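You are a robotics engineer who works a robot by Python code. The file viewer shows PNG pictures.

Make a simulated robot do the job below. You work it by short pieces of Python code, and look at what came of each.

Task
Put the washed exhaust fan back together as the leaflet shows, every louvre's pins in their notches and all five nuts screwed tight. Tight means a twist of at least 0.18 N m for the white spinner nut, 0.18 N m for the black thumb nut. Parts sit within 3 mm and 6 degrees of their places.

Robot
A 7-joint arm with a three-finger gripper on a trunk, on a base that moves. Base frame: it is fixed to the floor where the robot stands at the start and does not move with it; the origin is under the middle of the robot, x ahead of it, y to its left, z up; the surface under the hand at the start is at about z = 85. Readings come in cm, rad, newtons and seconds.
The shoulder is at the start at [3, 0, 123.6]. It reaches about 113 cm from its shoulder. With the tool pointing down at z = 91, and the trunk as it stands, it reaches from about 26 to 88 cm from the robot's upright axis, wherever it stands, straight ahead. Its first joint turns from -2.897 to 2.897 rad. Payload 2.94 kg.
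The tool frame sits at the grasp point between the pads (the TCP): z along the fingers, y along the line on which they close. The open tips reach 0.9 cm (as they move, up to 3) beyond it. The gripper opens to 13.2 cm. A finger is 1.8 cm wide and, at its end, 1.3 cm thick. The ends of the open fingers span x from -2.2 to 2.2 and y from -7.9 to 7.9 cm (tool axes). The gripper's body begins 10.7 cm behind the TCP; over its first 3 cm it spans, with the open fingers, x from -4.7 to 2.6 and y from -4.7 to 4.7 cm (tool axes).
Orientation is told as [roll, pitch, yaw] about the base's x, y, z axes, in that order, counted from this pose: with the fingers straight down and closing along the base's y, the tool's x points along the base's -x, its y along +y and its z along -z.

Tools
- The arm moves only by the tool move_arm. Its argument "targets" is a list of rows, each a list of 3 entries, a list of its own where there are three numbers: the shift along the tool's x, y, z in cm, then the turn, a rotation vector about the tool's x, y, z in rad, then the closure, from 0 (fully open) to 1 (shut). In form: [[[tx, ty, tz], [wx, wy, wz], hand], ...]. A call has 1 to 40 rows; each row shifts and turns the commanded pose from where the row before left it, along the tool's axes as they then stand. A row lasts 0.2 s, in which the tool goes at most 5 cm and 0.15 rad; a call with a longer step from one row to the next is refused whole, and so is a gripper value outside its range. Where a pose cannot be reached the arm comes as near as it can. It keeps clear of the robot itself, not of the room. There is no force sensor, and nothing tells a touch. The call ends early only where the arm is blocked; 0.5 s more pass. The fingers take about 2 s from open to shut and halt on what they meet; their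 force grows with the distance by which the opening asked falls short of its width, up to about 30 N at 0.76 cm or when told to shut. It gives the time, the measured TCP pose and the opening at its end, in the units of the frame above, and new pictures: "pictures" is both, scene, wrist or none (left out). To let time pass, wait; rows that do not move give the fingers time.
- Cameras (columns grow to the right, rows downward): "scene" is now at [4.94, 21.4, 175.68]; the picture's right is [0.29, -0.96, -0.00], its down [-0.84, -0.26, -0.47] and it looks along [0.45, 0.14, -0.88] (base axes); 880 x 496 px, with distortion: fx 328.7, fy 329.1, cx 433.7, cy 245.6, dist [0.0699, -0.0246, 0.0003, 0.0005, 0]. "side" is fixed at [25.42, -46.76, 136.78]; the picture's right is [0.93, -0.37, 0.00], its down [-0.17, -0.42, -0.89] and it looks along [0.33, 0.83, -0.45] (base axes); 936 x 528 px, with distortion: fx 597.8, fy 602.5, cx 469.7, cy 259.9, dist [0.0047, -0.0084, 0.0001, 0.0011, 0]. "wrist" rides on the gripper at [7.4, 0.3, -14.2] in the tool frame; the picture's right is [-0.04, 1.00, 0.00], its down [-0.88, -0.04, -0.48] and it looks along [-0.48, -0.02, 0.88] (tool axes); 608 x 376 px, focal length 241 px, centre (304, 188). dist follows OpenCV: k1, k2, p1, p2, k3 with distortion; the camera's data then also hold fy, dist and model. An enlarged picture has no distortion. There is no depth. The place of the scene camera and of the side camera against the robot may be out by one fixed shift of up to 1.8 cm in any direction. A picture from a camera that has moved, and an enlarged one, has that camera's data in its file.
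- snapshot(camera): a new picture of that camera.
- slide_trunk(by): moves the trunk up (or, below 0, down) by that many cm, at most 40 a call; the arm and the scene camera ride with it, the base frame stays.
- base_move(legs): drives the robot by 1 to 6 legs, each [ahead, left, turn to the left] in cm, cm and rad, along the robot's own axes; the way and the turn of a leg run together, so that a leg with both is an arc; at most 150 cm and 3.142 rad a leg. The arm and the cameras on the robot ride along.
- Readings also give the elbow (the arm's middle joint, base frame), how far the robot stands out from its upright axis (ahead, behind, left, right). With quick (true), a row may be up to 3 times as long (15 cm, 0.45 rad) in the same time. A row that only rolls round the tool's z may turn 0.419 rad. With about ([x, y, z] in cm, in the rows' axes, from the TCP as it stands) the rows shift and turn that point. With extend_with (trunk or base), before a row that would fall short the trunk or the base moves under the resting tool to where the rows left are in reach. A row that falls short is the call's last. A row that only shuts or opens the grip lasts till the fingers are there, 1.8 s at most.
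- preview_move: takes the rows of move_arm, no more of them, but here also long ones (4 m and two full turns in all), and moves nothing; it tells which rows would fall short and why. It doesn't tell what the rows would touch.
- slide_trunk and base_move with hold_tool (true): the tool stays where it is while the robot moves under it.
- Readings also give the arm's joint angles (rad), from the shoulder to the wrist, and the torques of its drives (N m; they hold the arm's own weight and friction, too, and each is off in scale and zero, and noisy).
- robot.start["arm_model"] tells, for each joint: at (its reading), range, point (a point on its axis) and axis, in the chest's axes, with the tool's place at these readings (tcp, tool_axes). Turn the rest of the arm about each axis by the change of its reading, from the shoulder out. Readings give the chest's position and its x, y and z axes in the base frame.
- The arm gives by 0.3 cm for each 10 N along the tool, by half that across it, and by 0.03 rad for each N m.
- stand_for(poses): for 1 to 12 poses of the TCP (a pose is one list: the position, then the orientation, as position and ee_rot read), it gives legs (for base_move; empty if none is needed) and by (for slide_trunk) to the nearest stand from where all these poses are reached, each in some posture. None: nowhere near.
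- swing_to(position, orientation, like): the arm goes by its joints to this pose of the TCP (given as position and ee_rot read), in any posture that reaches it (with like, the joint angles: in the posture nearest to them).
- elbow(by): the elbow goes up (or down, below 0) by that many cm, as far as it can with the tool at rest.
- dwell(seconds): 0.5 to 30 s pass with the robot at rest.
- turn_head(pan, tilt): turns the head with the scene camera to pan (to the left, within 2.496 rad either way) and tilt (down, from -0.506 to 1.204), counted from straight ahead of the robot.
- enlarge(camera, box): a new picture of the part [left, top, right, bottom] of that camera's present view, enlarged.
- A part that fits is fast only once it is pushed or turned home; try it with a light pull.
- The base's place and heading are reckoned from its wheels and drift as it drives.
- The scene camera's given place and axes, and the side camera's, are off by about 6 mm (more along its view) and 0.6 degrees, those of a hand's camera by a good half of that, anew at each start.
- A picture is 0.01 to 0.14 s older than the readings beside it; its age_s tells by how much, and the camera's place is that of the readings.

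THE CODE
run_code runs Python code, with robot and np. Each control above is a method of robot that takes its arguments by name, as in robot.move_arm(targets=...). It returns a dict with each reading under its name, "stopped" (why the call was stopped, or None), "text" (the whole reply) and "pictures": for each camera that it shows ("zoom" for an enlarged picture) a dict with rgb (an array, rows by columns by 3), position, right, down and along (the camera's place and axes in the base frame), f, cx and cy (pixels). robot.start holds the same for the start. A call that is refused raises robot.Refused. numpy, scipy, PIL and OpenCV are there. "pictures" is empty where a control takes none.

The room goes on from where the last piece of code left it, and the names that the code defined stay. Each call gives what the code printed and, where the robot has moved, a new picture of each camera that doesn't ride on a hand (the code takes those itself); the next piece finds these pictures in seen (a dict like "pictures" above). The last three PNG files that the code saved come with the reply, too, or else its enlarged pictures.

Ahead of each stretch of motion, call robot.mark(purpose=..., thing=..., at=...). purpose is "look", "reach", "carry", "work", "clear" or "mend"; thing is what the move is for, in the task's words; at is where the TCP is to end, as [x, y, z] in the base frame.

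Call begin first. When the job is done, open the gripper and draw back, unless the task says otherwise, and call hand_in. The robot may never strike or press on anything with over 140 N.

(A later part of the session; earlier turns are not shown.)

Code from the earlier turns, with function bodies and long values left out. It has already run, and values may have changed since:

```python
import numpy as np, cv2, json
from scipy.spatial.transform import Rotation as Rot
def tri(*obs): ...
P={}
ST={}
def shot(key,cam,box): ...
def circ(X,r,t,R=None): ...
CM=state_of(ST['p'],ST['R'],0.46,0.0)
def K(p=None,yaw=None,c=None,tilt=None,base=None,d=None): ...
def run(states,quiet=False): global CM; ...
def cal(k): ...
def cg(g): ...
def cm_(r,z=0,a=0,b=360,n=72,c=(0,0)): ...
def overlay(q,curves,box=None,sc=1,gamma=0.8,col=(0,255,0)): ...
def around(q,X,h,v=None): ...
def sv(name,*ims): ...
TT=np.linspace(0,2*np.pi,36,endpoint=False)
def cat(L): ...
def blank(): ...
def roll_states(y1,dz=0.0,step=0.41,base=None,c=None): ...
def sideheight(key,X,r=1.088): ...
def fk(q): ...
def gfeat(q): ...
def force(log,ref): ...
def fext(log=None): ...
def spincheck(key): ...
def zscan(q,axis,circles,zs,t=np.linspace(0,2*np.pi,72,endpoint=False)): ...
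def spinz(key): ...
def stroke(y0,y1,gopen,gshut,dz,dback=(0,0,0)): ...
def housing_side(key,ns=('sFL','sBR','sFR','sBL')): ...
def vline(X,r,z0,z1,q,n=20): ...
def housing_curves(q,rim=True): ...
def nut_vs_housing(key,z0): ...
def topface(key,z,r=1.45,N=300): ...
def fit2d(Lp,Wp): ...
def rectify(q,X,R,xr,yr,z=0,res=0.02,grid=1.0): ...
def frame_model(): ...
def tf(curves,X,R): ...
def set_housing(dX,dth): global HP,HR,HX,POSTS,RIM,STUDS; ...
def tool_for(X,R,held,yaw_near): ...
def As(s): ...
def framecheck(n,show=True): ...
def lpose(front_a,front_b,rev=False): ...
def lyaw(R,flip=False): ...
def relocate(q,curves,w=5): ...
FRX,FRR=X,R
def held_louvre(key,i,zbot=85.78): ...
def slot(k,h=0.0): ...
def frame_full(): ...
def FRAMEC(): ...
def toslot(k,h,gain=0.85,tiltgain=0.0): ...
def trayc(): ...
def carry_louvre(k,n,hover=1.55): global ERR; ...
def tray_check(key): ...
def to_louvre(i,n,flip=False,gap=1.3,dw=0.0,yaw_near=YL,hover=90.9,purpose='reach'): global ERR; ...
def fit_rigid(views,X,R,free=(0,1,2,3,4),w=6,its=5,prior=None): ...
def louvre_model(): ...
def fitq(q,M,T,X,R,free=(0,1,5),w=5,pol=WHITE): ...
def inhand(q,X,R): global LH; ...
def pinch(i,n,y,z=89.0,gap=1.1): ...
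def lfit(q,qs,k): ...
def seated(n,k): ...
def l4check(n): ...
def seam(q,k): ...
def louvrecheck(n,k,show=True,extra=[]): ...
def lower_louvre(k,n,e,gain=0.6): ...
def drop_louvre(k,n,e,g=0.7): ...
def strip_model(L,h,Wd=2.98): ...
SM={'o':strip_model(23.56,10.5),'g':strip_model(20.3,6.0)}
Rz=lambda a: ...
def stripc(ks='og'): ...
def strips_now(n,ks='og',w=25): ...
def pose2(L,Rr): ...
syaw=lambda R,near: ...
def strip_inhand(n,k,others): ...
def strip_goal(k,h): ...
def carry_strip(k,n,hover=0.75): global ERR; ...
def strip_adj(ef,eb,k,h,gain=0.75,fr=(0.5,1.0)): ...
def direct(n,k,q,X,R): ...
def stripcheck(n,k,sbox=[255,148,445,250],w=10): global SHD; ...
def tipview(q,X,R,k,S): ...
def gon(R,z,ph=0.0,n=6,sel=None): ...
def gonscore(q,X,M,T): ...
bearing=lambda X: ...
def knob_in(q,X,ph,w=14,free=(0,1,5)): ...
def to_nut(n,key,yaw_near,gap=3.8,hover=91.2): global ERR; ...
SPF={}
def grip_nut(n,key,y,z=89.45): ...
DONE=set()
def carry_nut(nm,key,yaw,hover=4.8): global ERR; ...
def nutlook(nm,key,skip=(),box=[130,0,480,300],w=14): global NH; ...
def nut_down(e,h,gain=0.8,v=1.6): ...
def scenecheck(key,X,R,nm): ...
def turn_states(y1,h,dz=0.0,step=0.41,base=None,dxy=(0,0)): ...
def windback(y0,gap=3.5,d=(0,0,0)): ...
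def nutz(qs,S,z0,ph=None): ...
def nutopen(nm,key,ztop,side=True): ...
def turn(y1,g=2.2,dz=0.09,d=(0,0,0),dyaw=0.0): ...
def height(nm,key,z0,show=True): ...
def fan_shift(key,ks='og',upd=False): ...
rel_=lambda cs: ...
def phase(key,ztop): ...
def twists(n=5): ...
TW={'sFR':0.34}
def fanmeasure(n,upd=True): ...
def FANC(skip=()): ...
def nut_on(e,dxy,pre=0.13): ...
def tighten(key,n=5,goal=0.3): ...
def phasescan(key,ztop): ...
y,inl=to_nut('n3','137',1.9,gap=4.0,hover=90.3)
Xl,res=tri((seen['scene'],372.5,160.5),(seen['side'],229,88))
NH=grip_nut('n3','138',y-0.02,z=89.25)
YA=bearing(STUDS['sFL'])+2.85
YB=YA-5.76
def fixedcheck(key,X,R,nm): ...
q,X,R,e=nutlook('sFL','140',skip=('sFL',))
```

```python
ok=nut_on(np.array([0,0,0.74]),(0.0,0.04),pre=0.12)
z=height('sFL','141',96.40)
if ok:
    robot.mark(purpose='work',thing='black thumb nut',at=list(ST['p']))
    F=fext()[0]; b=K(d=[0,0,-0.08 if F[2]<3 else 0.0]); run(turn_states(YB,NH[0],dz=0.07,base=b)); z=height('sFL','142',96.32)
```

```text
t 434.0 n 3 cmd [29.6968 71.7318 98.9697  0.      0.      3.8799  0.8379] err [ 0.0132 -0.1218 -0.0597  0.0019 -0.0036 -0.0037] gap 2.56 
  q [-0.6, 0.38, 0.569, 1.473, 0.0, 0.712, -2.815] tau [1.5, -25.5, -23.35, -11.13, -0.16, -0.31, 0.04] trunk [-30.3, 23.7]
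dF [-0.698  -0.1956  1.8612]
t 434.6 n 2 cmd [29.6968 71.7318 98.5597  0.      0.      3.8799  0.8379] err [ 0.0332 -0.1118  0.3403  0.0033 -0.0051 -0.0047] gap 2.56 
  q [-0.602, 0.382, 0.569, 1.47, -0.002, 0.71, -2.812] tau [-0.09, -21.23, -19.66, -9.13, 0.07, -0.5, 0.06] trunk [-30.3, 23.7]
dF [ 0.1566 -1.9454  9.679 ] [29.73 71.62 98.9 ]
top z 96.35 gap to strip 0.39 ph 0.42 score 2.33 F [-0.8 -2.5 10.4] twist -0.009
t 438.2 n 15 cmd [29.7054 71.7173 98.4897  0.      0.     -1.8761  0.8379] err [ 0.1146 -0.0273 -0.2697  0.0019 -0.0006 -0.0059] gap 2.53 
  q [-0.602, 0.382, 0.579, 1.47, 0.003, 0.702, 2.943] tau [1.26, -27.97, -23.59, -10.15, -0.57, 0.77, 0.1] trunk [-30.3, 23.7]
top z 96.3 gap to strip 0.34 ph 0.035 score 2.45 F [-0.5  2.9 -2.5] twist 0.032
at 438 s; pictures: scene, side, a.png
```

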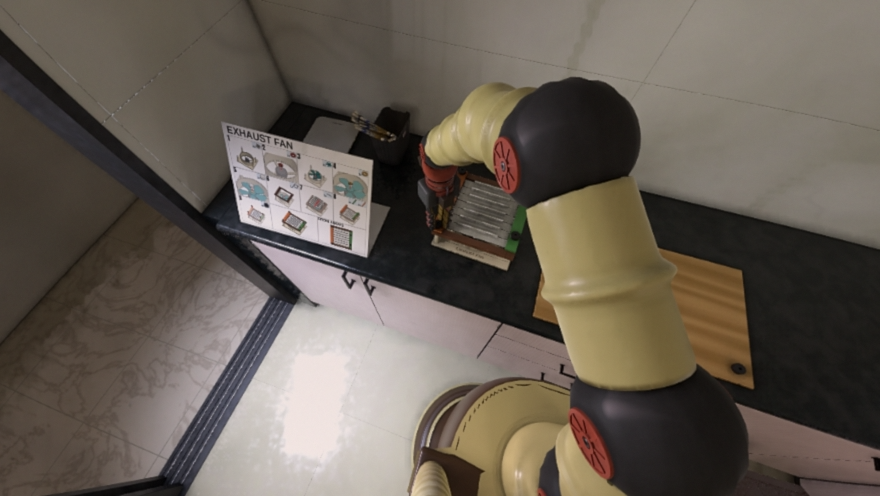

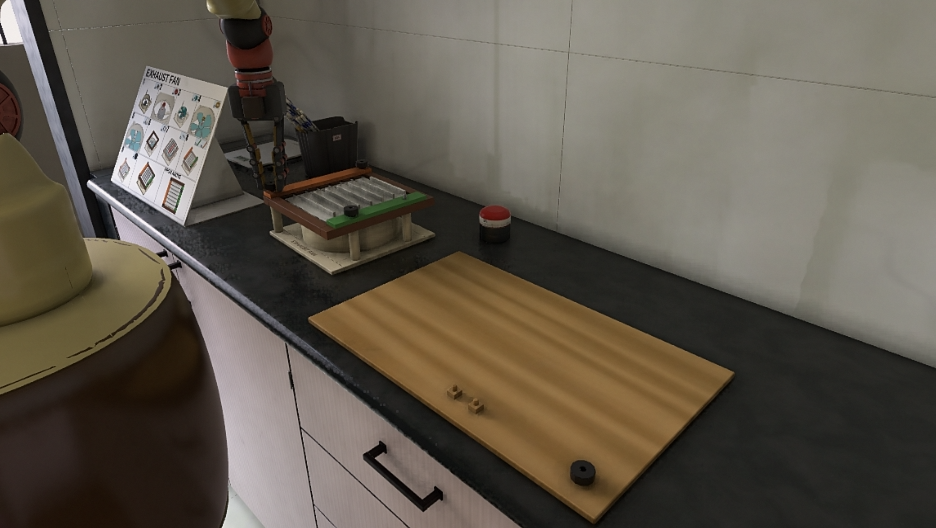

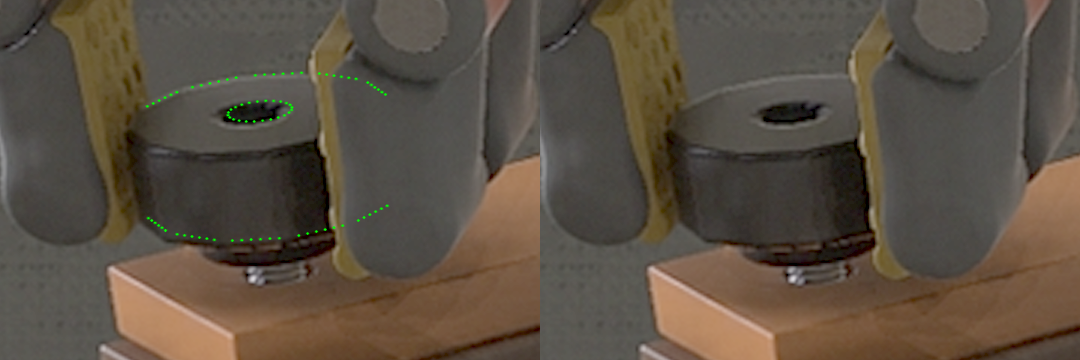

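```python
run(windback(YA,d=np.array([0.0,0.03,0.0]))); off,rel,z2=nutopen('sFL','143',96.30); fan_shift('s143h')
```

```text
t 442.3 n 16 cmd [29.7054 71.7473 98.4897  0.      0.      3.8839  0.7318] err [ 0.1246 -0.0973 -0.2897  0.002  -0.0036  0.0003] gap 3.55 
  q [-0.604, 0.386, 0.578, 1.468, -0.007, 0.703, -2.817] tau [0.79, -27.23, -23.62, -10.84, -0.21, -0.22, 0.09] trunk [-30.3, 23.7]
nut in tool [-0.005 -0.025  1.872] world off [-0.012  0.016] flat phase 0.045 inl 0.95
side: top z 96.18 gap to strip 0.22 score 2.12
[-0.016 -0.158] -0.008 [(168, 0.35)] o [-0.109 -0.1  ] 0.0057 [(111, 0.11)] g [ 0.009 -0.045] 0.0056 [(123, 0.11)]
at 442 s; pictures: scene, side, a.png
```

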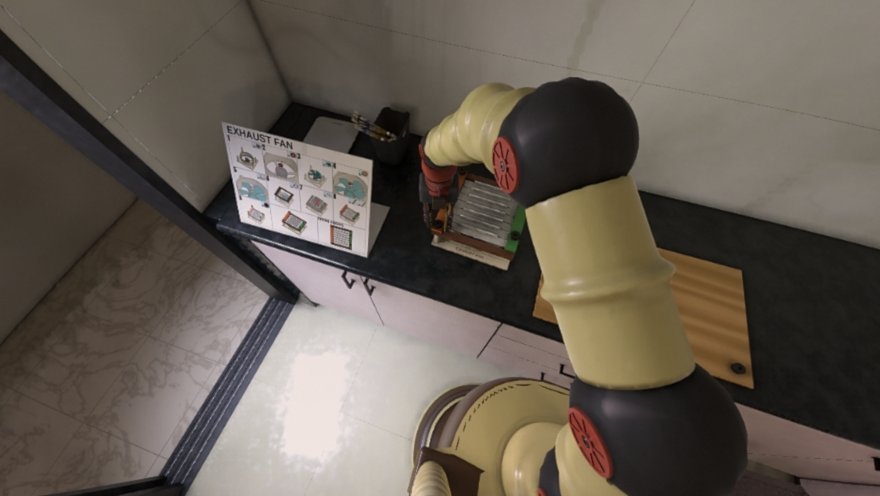

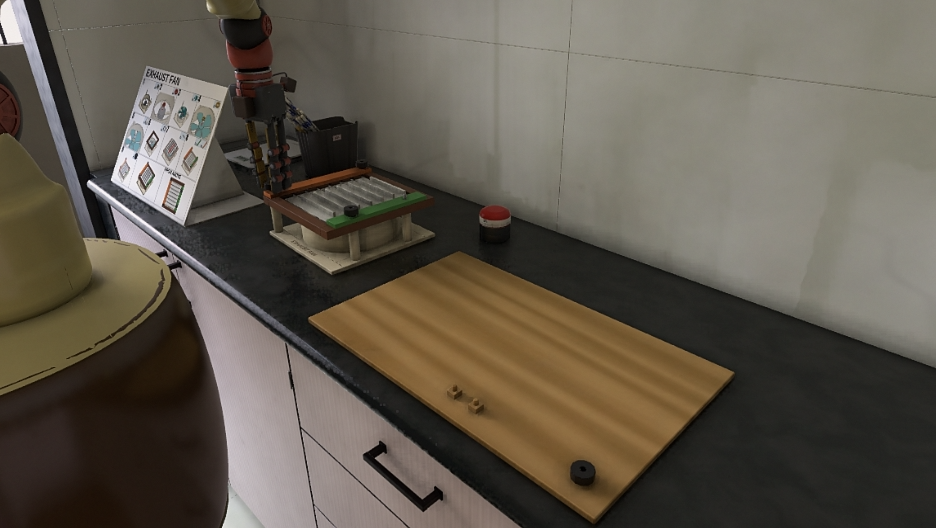

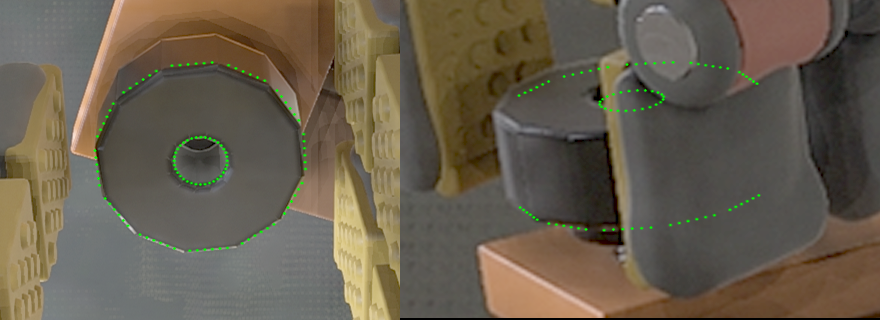

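```python
def refan(key):
    global FRX,FRR
    qs=cal(key); C=(SPF['o'][0]+SPF['g'][0])/2; MM=cat([c for k in 'og' for c in tf(SM[k][:4],*SPF[k])])
    X,R,st,_=fit_rigid([(qs,MM[0]-C,MM[1],1,0)],C,np.eye(3),free=(0,1,5),w=6); print('fan moved',(X-C).round(3),Rot.from_matrix(R).as_rotvec()[2].round(4),st)
    mv=lambda p:R@(p-C)+X
    for k in 'og': SPF[k]=(mv(SPF[k][0]),R@SPF[k][1])
    for n in STUDS: STUDS[n]=mv(STUDS[n])
    FRX,FRR=mv(FRX),R@FRR
refan('s143h'); z=height('sFL','143b',96.25)
turn(YB,dz=0.07,d=np.array([0,0,0.12])); z=height('sFL','144',z-0.09); fan_shift('s144h')
```

```text
fan moved [-0.051 -0.071  0.   ] 0.006 [(234, 0.11)]
top z 96.31 gap to strip 0.35 ph 0.49 score 2.24 F [-1.5 -0.   0.6] twist 0.022
t 446.4 n 17 cmd [29.7054 71.7473 98.5397  0.      0.     -1.8761  0.8303] err [-0.1354 -0.1773 -0.4197  0.0029 -0.0009 -0.0069] gap 2.55 
  q [-0.6, 0.379, 0.583, 1.468, 0.007, 0.702, 2.939] tau [3.28, -29.78, -25.8, -11.99, -1.02, 0.1, 0.13] trunk [-30.3, 23.7]
top z 96.26 gap to strip 0.3 ph 0.07 score 2.79 F [-3.8  2.1 -4.6] twist 0.061
[-0.023 -0.234] -0.0084 [(175, 0.34)] o [-0.002 -0.015] 0.0012 [(116, 0.1)] g [0.001 0.004] -0.0005 [(123, 0.11)]
at 446 s; pictures: scene, side, a.png
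```

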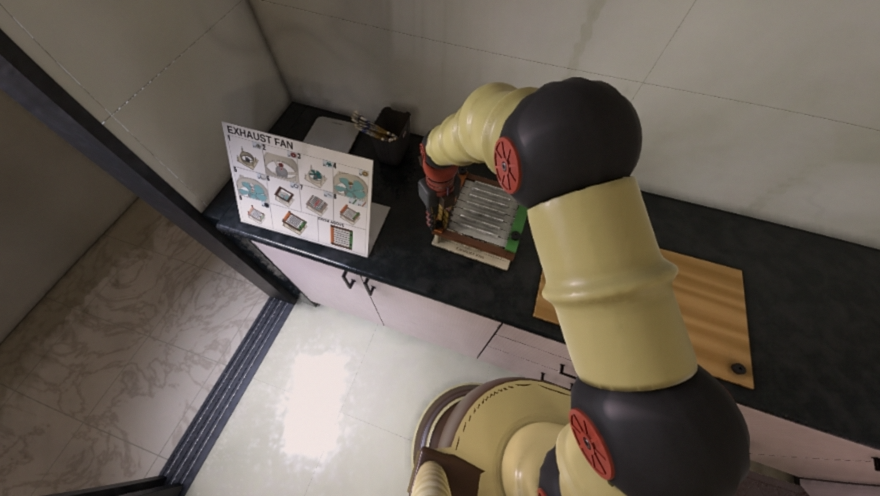

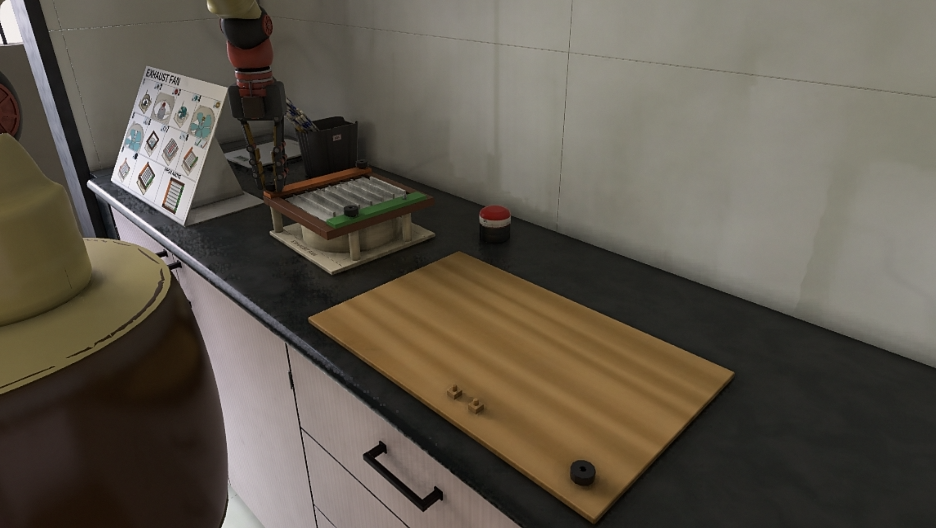

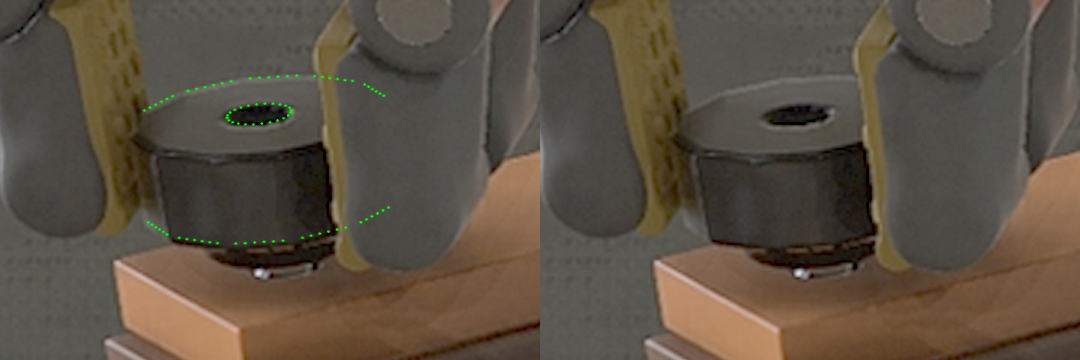

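```python
run(windback(YA,d=np.array([-0.04,0.02,0.0]))); turn(YB,dz=0.18); z=height('sFL','145',96.16); fan_shift('s145h')
F=fext()[0]; d=np.r_[np.clip(F[:2]*0.015,-0.06,0.06),0.08]
run(windback(YA,d=d)); turn(YB,dz=0.17); z=height('sFL','146',z-0.09); fan_shift('s146h')
```

```text
t 451.0 n 16 cmd [29.6654 71.7673 98.5397  0.      0.      3.8839  0.7318] err [ 0.0846 -0.1073 -0.0797 -0.005  -0.0005 -0.0057] gap 3.47 
  q [-0.604, 0.384, 0.578, 1.463, -0.002, 0.716, -2.812] tau [1.07, -27.4, -23.62, -10.92, -0.13, -0.24, 0.12] trunk [-30.3, 23.7]
t 455.4 n 16 cmd [29.6654 71.7673 98.3597  0.      0.     -1.8761  0.8303] err [ 0.0746 -0.3273 -0.0797 -0.001   0.0003 -0.0029] gap 2.5 
  q [-0.602, 0.38, 0.585, 1.463, 0.002, 0.709, 2.941] tau [2.49, -27.0, -24.03, -11.14, -0.42, -0.27, 0.06] trunk [-30.3, 23.7]
top z 96.17 gap to strip 0.21 ph 0.035 score 2.76 F [-2.2  0.3  0.5] twist -0.008
[-0.023 -0.234] -0.0084 [(173, 0.37)] o [-0.002 -0.017] 0.0014 [(114, 0.09)] g [0.002 0.003] -0.0004 [(123, 0.1)]
t 459.7 n 16 cmd [29.6323 71.7724 98.4397  0.      0.      3.8839  0.7318] err [ 0.0077 -0.1424  0.0003 -0.0071 -0.0011  0.0013] gap 3.48 
  q [-0.606, 0.382, 0.579, 1.463, -0.005, 0.716, -2.815] tau [0.9, -27.2, -23.75, -10.9, -0.14, -0.14, 0.11] trunk [-30.3, 23.7]
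t 463.8 n 16 cmd [29.6323 71.7724 98.2697  0.      0.     -1.8761  0.8303] err [-0.0323 -0.2224 -0.0597  0.001  -0.0035 -0.0069] gap 2.5 
  q [-0.604, 0.379, 0.588, 1.464, -0.002, 0.703, 2.95] tau [-0.92, -25.46, -22.24, -10.07, 0.53, 0.08, 0.08] trunk [-30.3, 23.7]
top z 96.08 gap to strip 0.12 ph 0.28 score 2.83 F [ 2.5 -1.5  2.6] twist 0.013
[-0.021 -0.206] -0.0082 [(170, 0.39)] o [-0.005 -0.016] 0.0009 [(114, 0.09)] g [0.002 0.002] -0.0002 [(123, 0.11)]
at 464 s; pictures: scene, side, a.png
```

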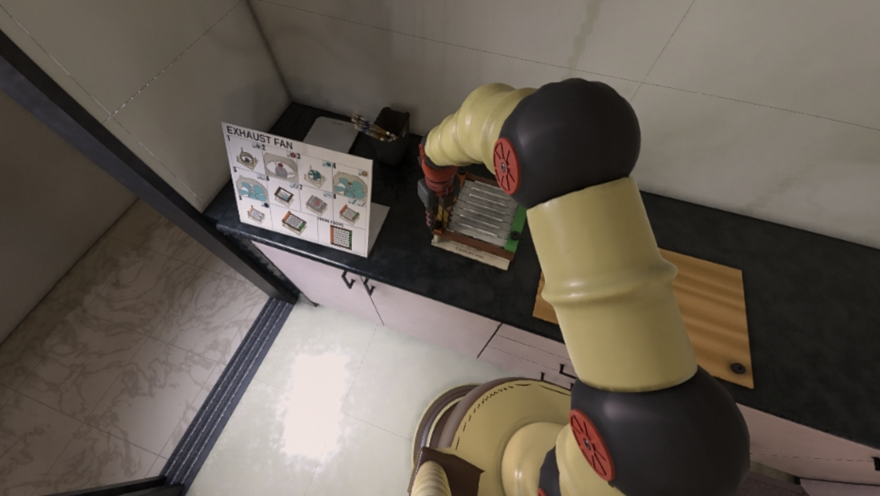

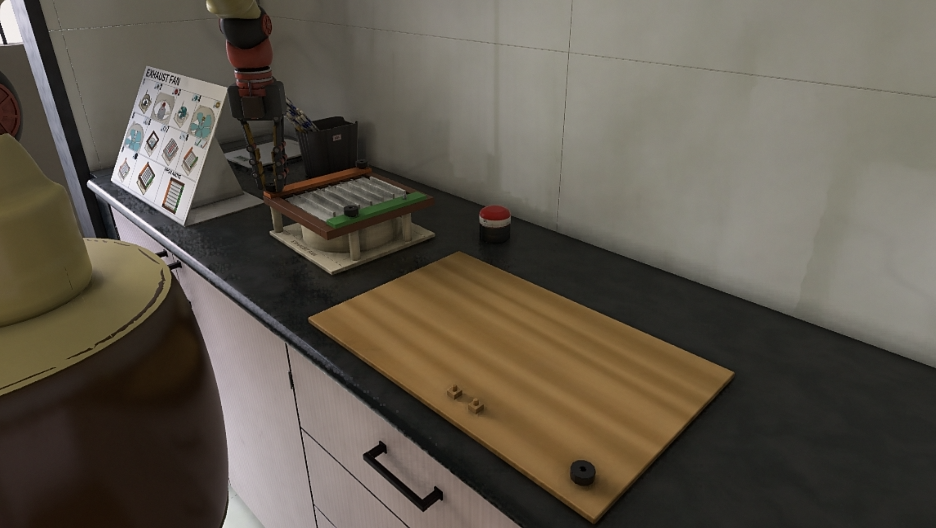

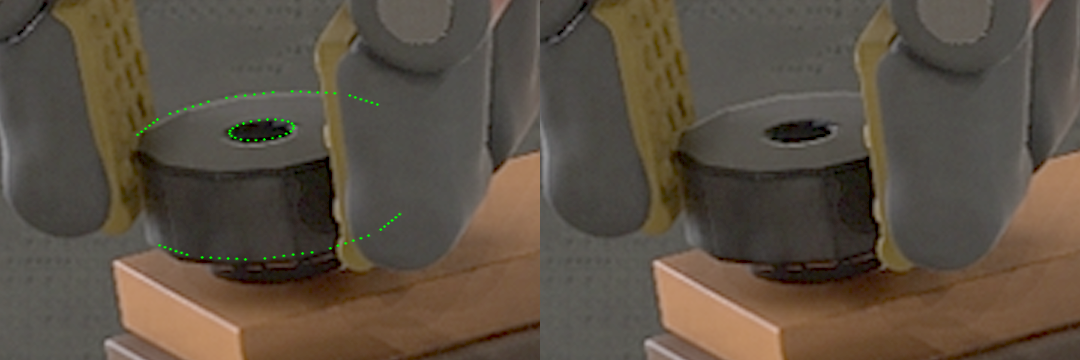

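```python
run(windback(YA+0.08,d=np.array([0.02,-0.01,0.0]))); off,rel,z2=nutopen('sFL','147',96.08)
turn(YA-4.2,dz=0.13,d=np.r_[off[:2]*0.4,0.0])
def ph2(key): phase(key,96.01); return round(phasescan(key,96.01)[0],3)
def seat(key,step=0.3):
    p0=ph2(key); print(fext(),p0)
    while fext()[1]<0.11 and CM[5]-step>YB+0.3:
        run([K(yaw=CM[5]-step)],quiet=True); p1=ph2(key); moved=(p0-p1+0.08)%(np.pi/6)-0.08; p0=p1; print('yaw',round(CM[5],2),fext(),'nut followed',round(moved,3),ST['gap'])
        if moved<step-0.12: return True
    return fext()[1]>=0.11
s=seat('148'); print(s); z=height('sFL','148',96.02); fan_shift('s148h')
```

```text
t 468.3 n 17 cmd [29.6523 71.7624 98.2697  0.      0.      3.9639  0.7318] err [ 0.0277 -0.1124 -0.0297 -0.0056 -0.0016 -0.0017] gap 3.58 
  q [-0.606, 0.386, 0.583, 1.459, -0.005, 0.712, -2.892] tau [0.33, -27.33, -23.85, -10.96, -0.23, -0.05, 0.05] trunk [-30.3, 23.7]
nut in tool [0.084 0.095 2.112] world off [ 0.129 -0.015] flat phase 0.035 inl 0.94
side: top z 96.03 gap to strip 0.07 score 2.13
t 472.2 n 14 cmd [29.704  71.7563 98.1397  0.      0.     -0.3161  0.8303] err [ 0.086  -0.2363  0.0703  0.     -0.     -0.0049] gap 2.52 
  q [-0.6, 0.384, 0.585, 1.461, 0.002, 0.707, 1.379] tau [0.72, -26.04, -22.4, -10.03, 0.12, -0.06, 0.04] trunk [-30.3, 23.7]
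(array([1.8208, 0.4073, 2.0468]), np.float64(-0.025719425362922717)) 0.29
yaw -0.62 (array([0.1038, 2.3738, 1.929 ]), np.float64(0.10406409984695336)) nut followed 0.05 2.52
True
top z 96.02 gap to strip 0.06 ph 0.21 score 2.14 F [0.1 2.4 1.9] twist 0.104
[-0.022 -0.198] -0.0088 [(167, 0.3)] o [-0.017 -0.019] 0.0001 [(112, 0.12)] g [-0.006  0.001] -0.0004 [(123, 0.08)]
at 473 s; pictures: scene, side, a.png
```

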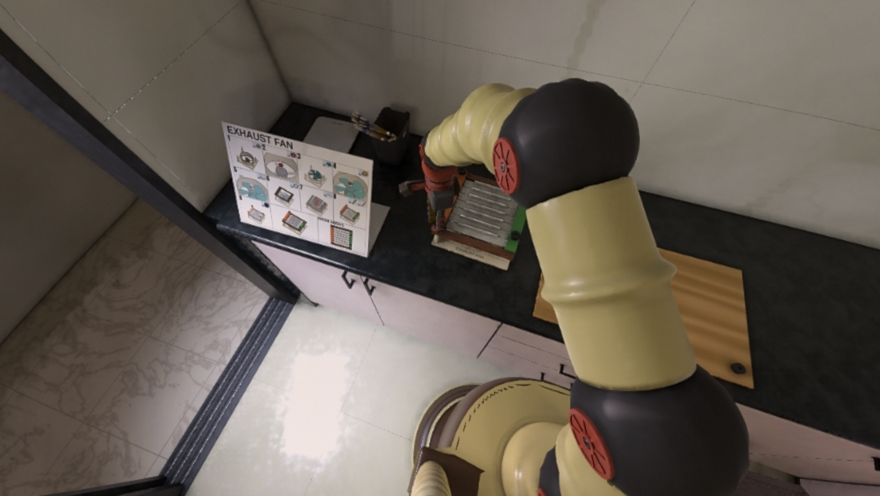

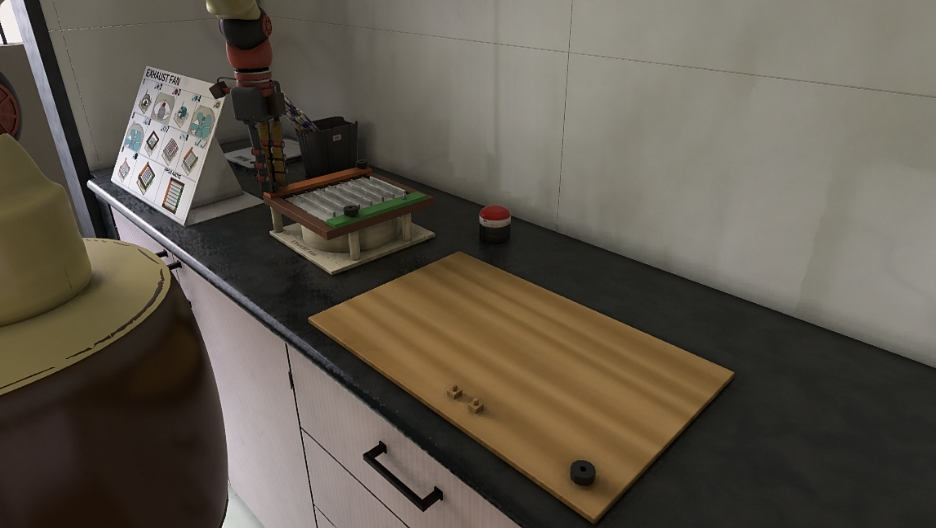

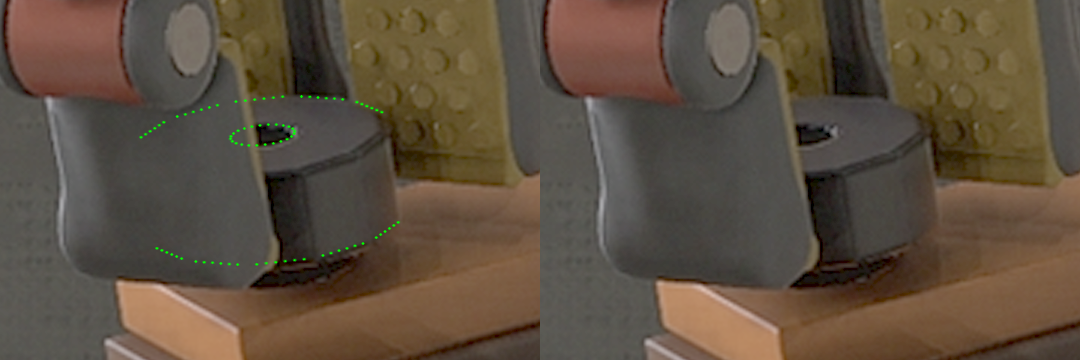

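```python
def tighten(key,n=6,goal=0.28,press=0.15):
    run([K(c=1.0),K(c=1.0,d=[0,0,-press])],quiet=True); print(fext(),ph2(key)); hi=0; T=[]
    for i in range(n):
        run([K(yaw=CM[5]-0.12)],quiet=True); F,tw=fext(); T.append(round(tw,3)); print(round(CM[5],2),F.round(1),round(tw,3),ph2(key),ST['gap'])
        hi+=tw>goal
        if hi>=2 or tw>goal+0.12 or np.linalg.norm(F[:2])>5.5: break
    return T
T=tighten('149'); fan_shift('s149h'); blank()
```

```text
(array([0.7208, 2.1777, 5.0248]), np.float64(-0.0652560406145772)) 0.25
-0.74 [-1.2  3.4  4.5] 0.276 0.24 2.52
-0.86 [-0.4  2.5  4.4] 0.136 0.25 2.52
-0.98 [0.3 3.2 2.1] 0.325 0.23 2.46
-1.1 [1.  4.4 1.9] 0.406 0.22 2.46
[-0.026 -0.208] -0.0086 [(172, 0.36)] o [-0.023 -0.02 ] -0.0006 [(114, 0.13)] g [-0.006  0.   ] -0.0004 [(124, 0.1)]
at 476 s; pictures: scene, side, a.png
```

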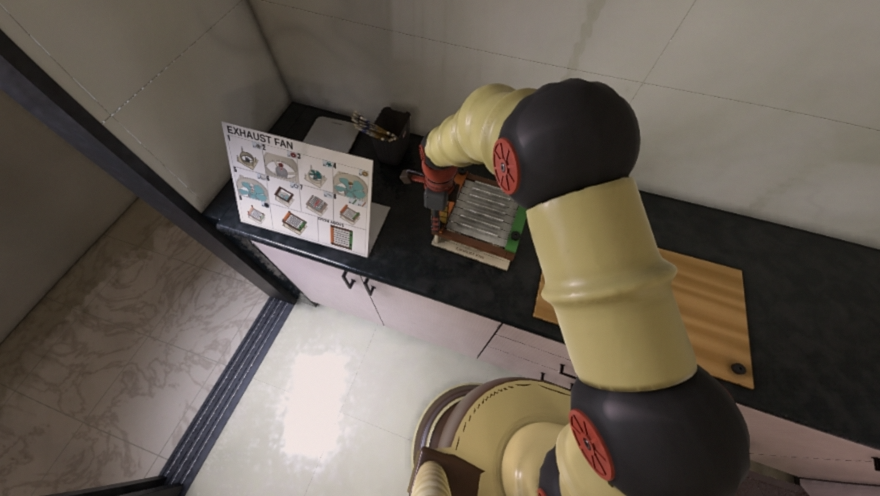

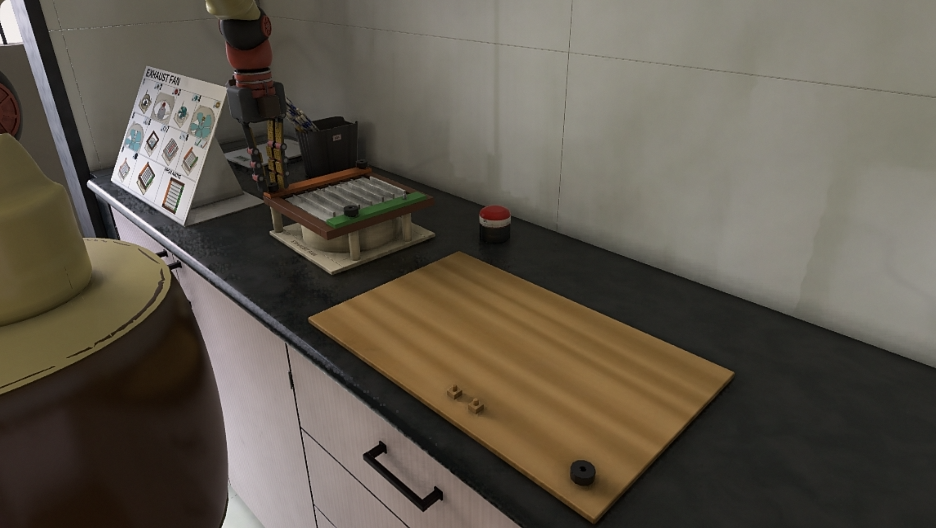

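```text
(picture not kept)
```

```python
DONE.add('sFL'); TW['sFL']=0.4
robot.mark(purpose='clear',thing='black thumb nut',at=[CM[0],CM[1],101.8])
run([K(c=cg(3.8),d=[0,0,0.2])]); print(ph2('150'))
y,inl=to_nut('n2','151',1.25,gap=4.0,hover=90.4)
fan_shift('s151h'); refan('s151h')
```

```text
t 476.9 n 1 cmd [29.704  71.7563 98.1897  0.      0.     -1.0961  0.7091] err [ 0.016  -0.3663 -0.0297 -0.0013 -0.0018  0.0001] gap 3.8 
  q [-0.604, 0.38, 0.586, 1.464, -0.002, 0.705, 2.164] tau [0.55, -26.63, -24.14, -11.37, -0.23, -0.11, 0.08] trunk [-30.3, 23.7]
0.06
t 482.4 n 22 cmd [53.8891 -6.6145 90.4     0.001  -0.002   1.1814  0.6939] err [-0.0691 -0.1155 -0.18    0.0002 -0.0028 -0.0044] gap 3.91 
  q [0.916, 0.483, 0.646, 1.428, 0.009, 0.578, -1.641] tau [1.46, -28.16, -22.99, -9.58, -0.04, -0.17, 0.02] trunk [-30.3, 23.7]
nut seen off by [0.022 0.011 0.   ] phase 0.04704033541879821 inl 0.99 ERR [-0.0193 -0.0944 -0.1426  0.002  -0.0027 -0.0045]
[-0.028 -0.216] -0.0082 [(170, 0.38)] o [-0.007 -0.026] 0.0011 [(116, 0.08)] g [-0.002 -0.003] 0.0001 [(124, 0.09)]
fan moved [-0.006 -0.012  0.   ] 0.0005 [(240, 0.13)]
at 482 s; pictures: scene, side, a.png
```

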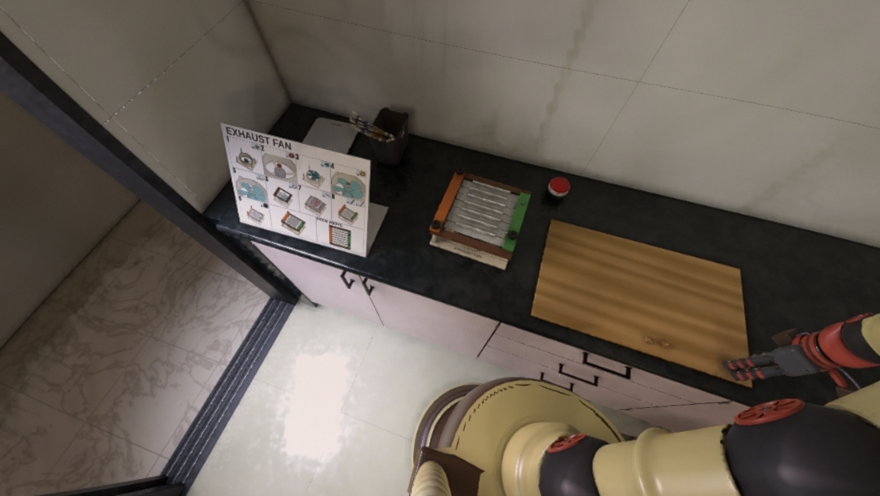

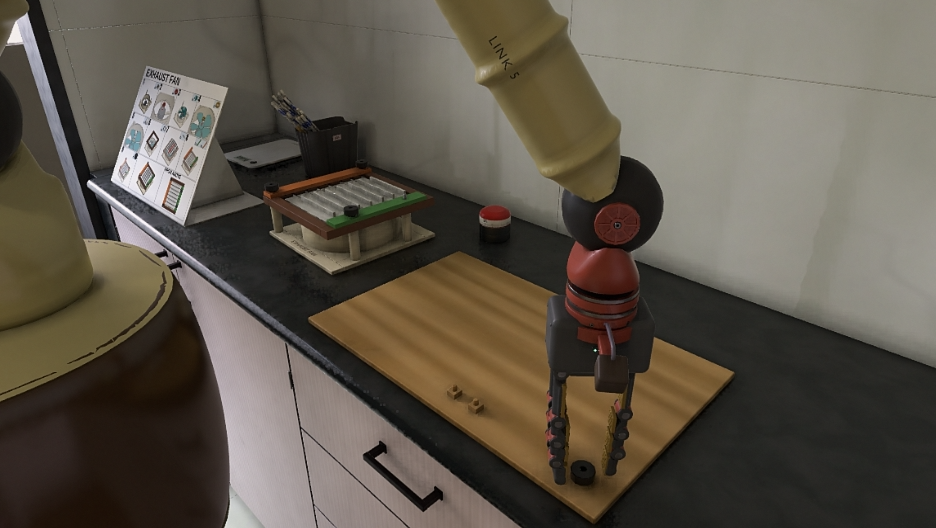

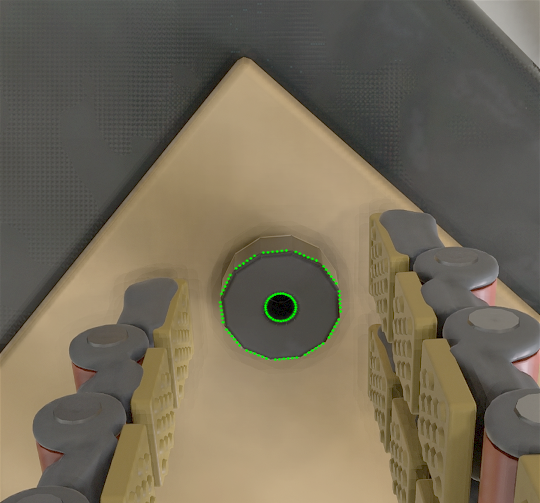

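```python
ims=[]
for k in ('148','149','150'):
    p_,im=phasescan(k,96.01); print(k,p_,P['w'+k]['cm'][5]); ims.append(im)
sv('a.png',*ims)
S=STUDS['sFL']; ims=[]
for k in ('s148h','s149h','s151h'):
    qs=cal(k); r=nutz(qs,S,96.02); print(k,r[:3]); ims.append(overlay(qs,[],around(qs,S+[0,0,0.1],55,45),4,gamma=0.45))
sv('b.png',*ims)
```

```text
148 0.24 -0.6161062732693752
149 0.22 -1.0961062732693752
150 0.06 -1.0961062732693752
s148h (np.float32(2.1380613), np.float64(96.01000000000015), np.float64(0.24500000000000002))
s149h (np.float32(3.2980466), np.float64(96.03000000000016), np.float64(0.10500000000000001))
s151h (np.float32(3.9545562), np.float64(96.03000000000016), np.float64(0.0))
at 482 s; pictures: a.png, b.png
```

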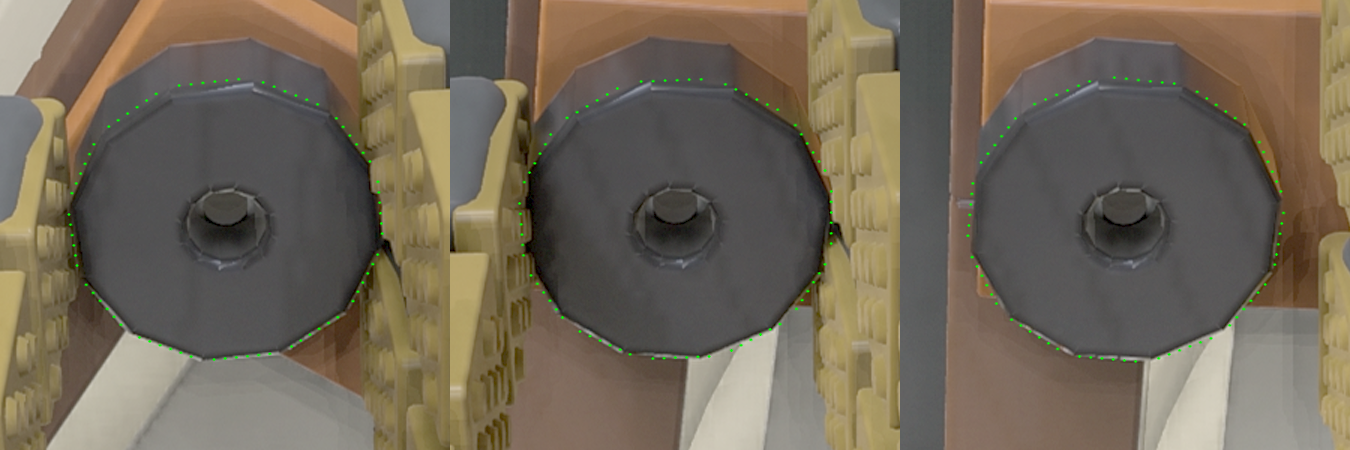

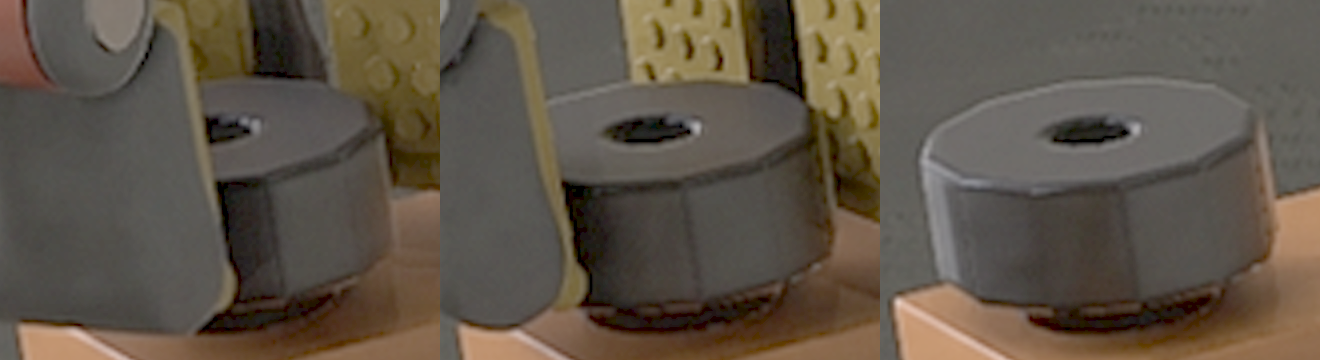

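```python
NH=grip_nut('n2','152',y+0.02,z=89.35)
assert 2.4<ST['gap']<2.8
YA=bearing(STUDS['sBR'])+2.87; YB=YA-5.76
carry_nut('sBR','153',YA,hover=4.2)
q,X,R,e=nutlook('sBR','153')
```

```text
t 483.2 n 1 cmd [53.8285 -6.7201 89.4926 -0.002   0.0027  1.2099  0.6939] err [-0.0485 -0.2199 -0.0726  0.0031  0.0001  0.0001] gap 3.91 
  q [0.918, 0.499, 0.649, 1.419, 0.0, 0.572, -1.665] tau [1.04, -28.19, -22.94, -9.49, -0.1, -0.16, 0.09] trunk [-30.3, 23.7]
dF [ 0.5299  0.043  -0.123 ]
t 484.6 n 1 cmd [53.8285 -6.7201 89.4926 -0.002   0.0027  1.2099  0.8379] err [ 0.0215 -0.1999 -0.1426  0.0041  0.0029  0.0001] gap 2.56 
  q [0.916, 0.503, 0.648, 1.415, 0.0, 0.578, -1.663] tau [1.18, -28.57, -23.09, -9.54, -0.08, -0.18, 0.02] trunk [-30.3, 23.7]
gap 2.56 nut top in tool [-0.048  0.066  2.08 ] inl 0.95
t 489.4 n 18 cmd [ 52.9322  58.2867 102.7206   0.       0.       3.4949   0.8379] err [ 0.1878 -0.0667  0.0494 -0.0015 -0.0016 -0.0068] gap 2.56 
  q [-0.18, 0.459, 0.494, 1.318, -0.002, 0.862, -2.85] tau [0.89, -29.25, -25.02, -12.38, -0.27, -0.13, 0.12] trunk [-30.3, 23.7]
locate w153 shift [-0.0625  0.0394  0.0072  0.0003  0.0001 -0.0003] n 229 inl 0.71
ERR [ 0.1106  0.0258  0.0182 -0.0007 -0.0011 -0.006 ] F [-1.3  0.3  1.3] 0.051
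[(108, 0.62)] in tool [-0.048  0.069  2.08 ] knob bottom - tip (x,y,z) [0.113 0.222 4.168]
at 489 s; pictures: scene, side, a.png, b.png
```

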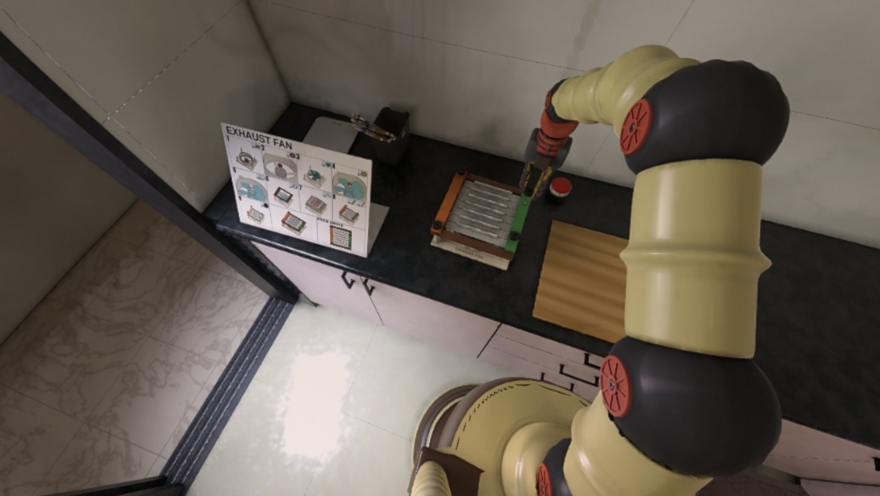

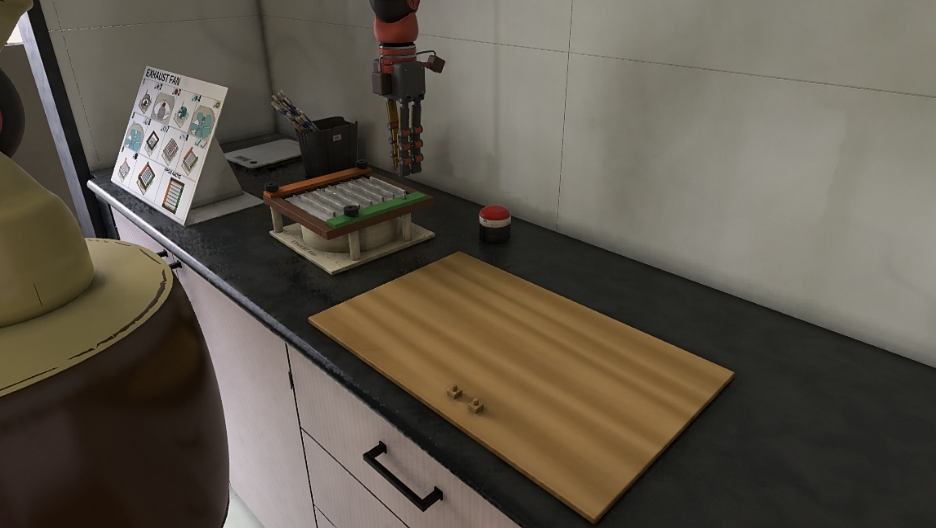

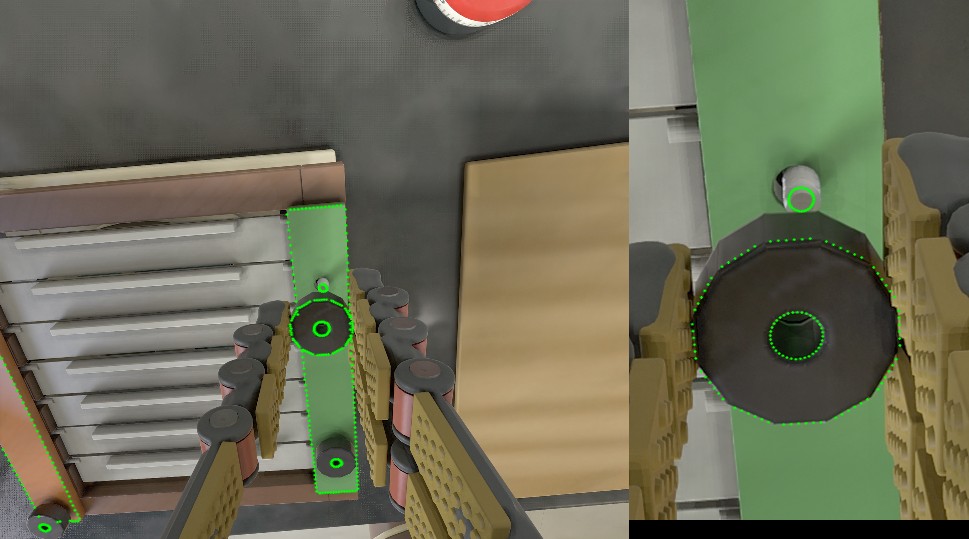

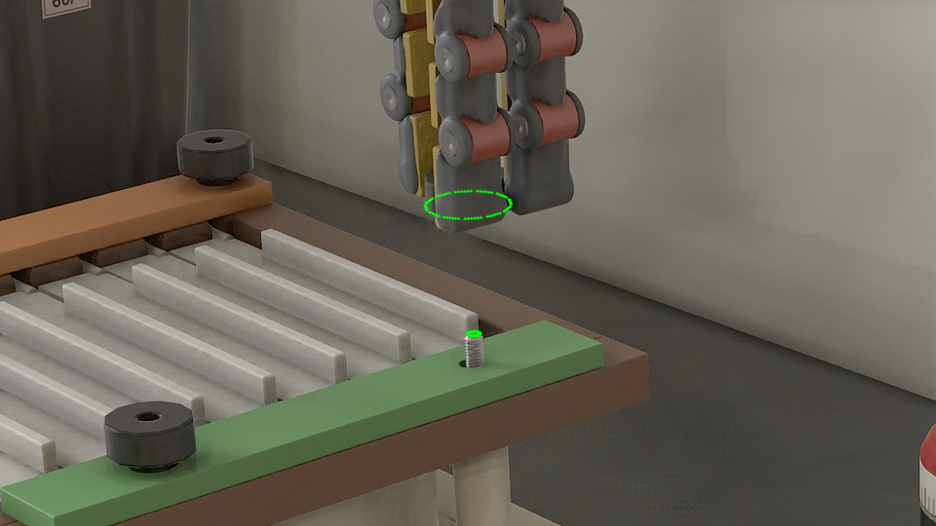

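```python
nut_down(e,0.5,gain=0.7)
q,X,R,e=nutlook('sBR','154',skip=('sBR',)); fixedcheck('154',X,R,'sBR')
```

```text
t 490.7 n 4 cmd [52.853  58.1312 99.5124  0.      0.      3.4949  0.8379] err [ 0.067  -0.1812 -0.0024 -0.0015 -0.0016 -0.0068] gap 2.56 
  q [-0.178, 0.487, 0.52, 1.321, -0.002, 0.806, -2.85] tau [0.86, -29.94, -24.83, -11.97, -0.17, -0.21, 0.1] trunk [-30.3, 23.7]
locate w154 shift [-0.0998 -0.02   -0.0214  0.0004 -0.      0.0004] n 163 inl 0.8
ERR [-0.024  -0.136   0.0265 -0.0013 -0.0016 -0.0062] F [-1.2  0.   0.8] 0.031
[(108, 0.59)] in tool [-0.047  0.06   2.08 ] knob bottom - tip (x,y,z) [-0.102 -0.088  0.968]
scene shift [ 0.002 -0.008  0.   ] nut - stud by scene [-0.125 -0.108] [(72, 0.3)]
at 491 s; pictures: scene, side, a.png, b.png, c.png
```

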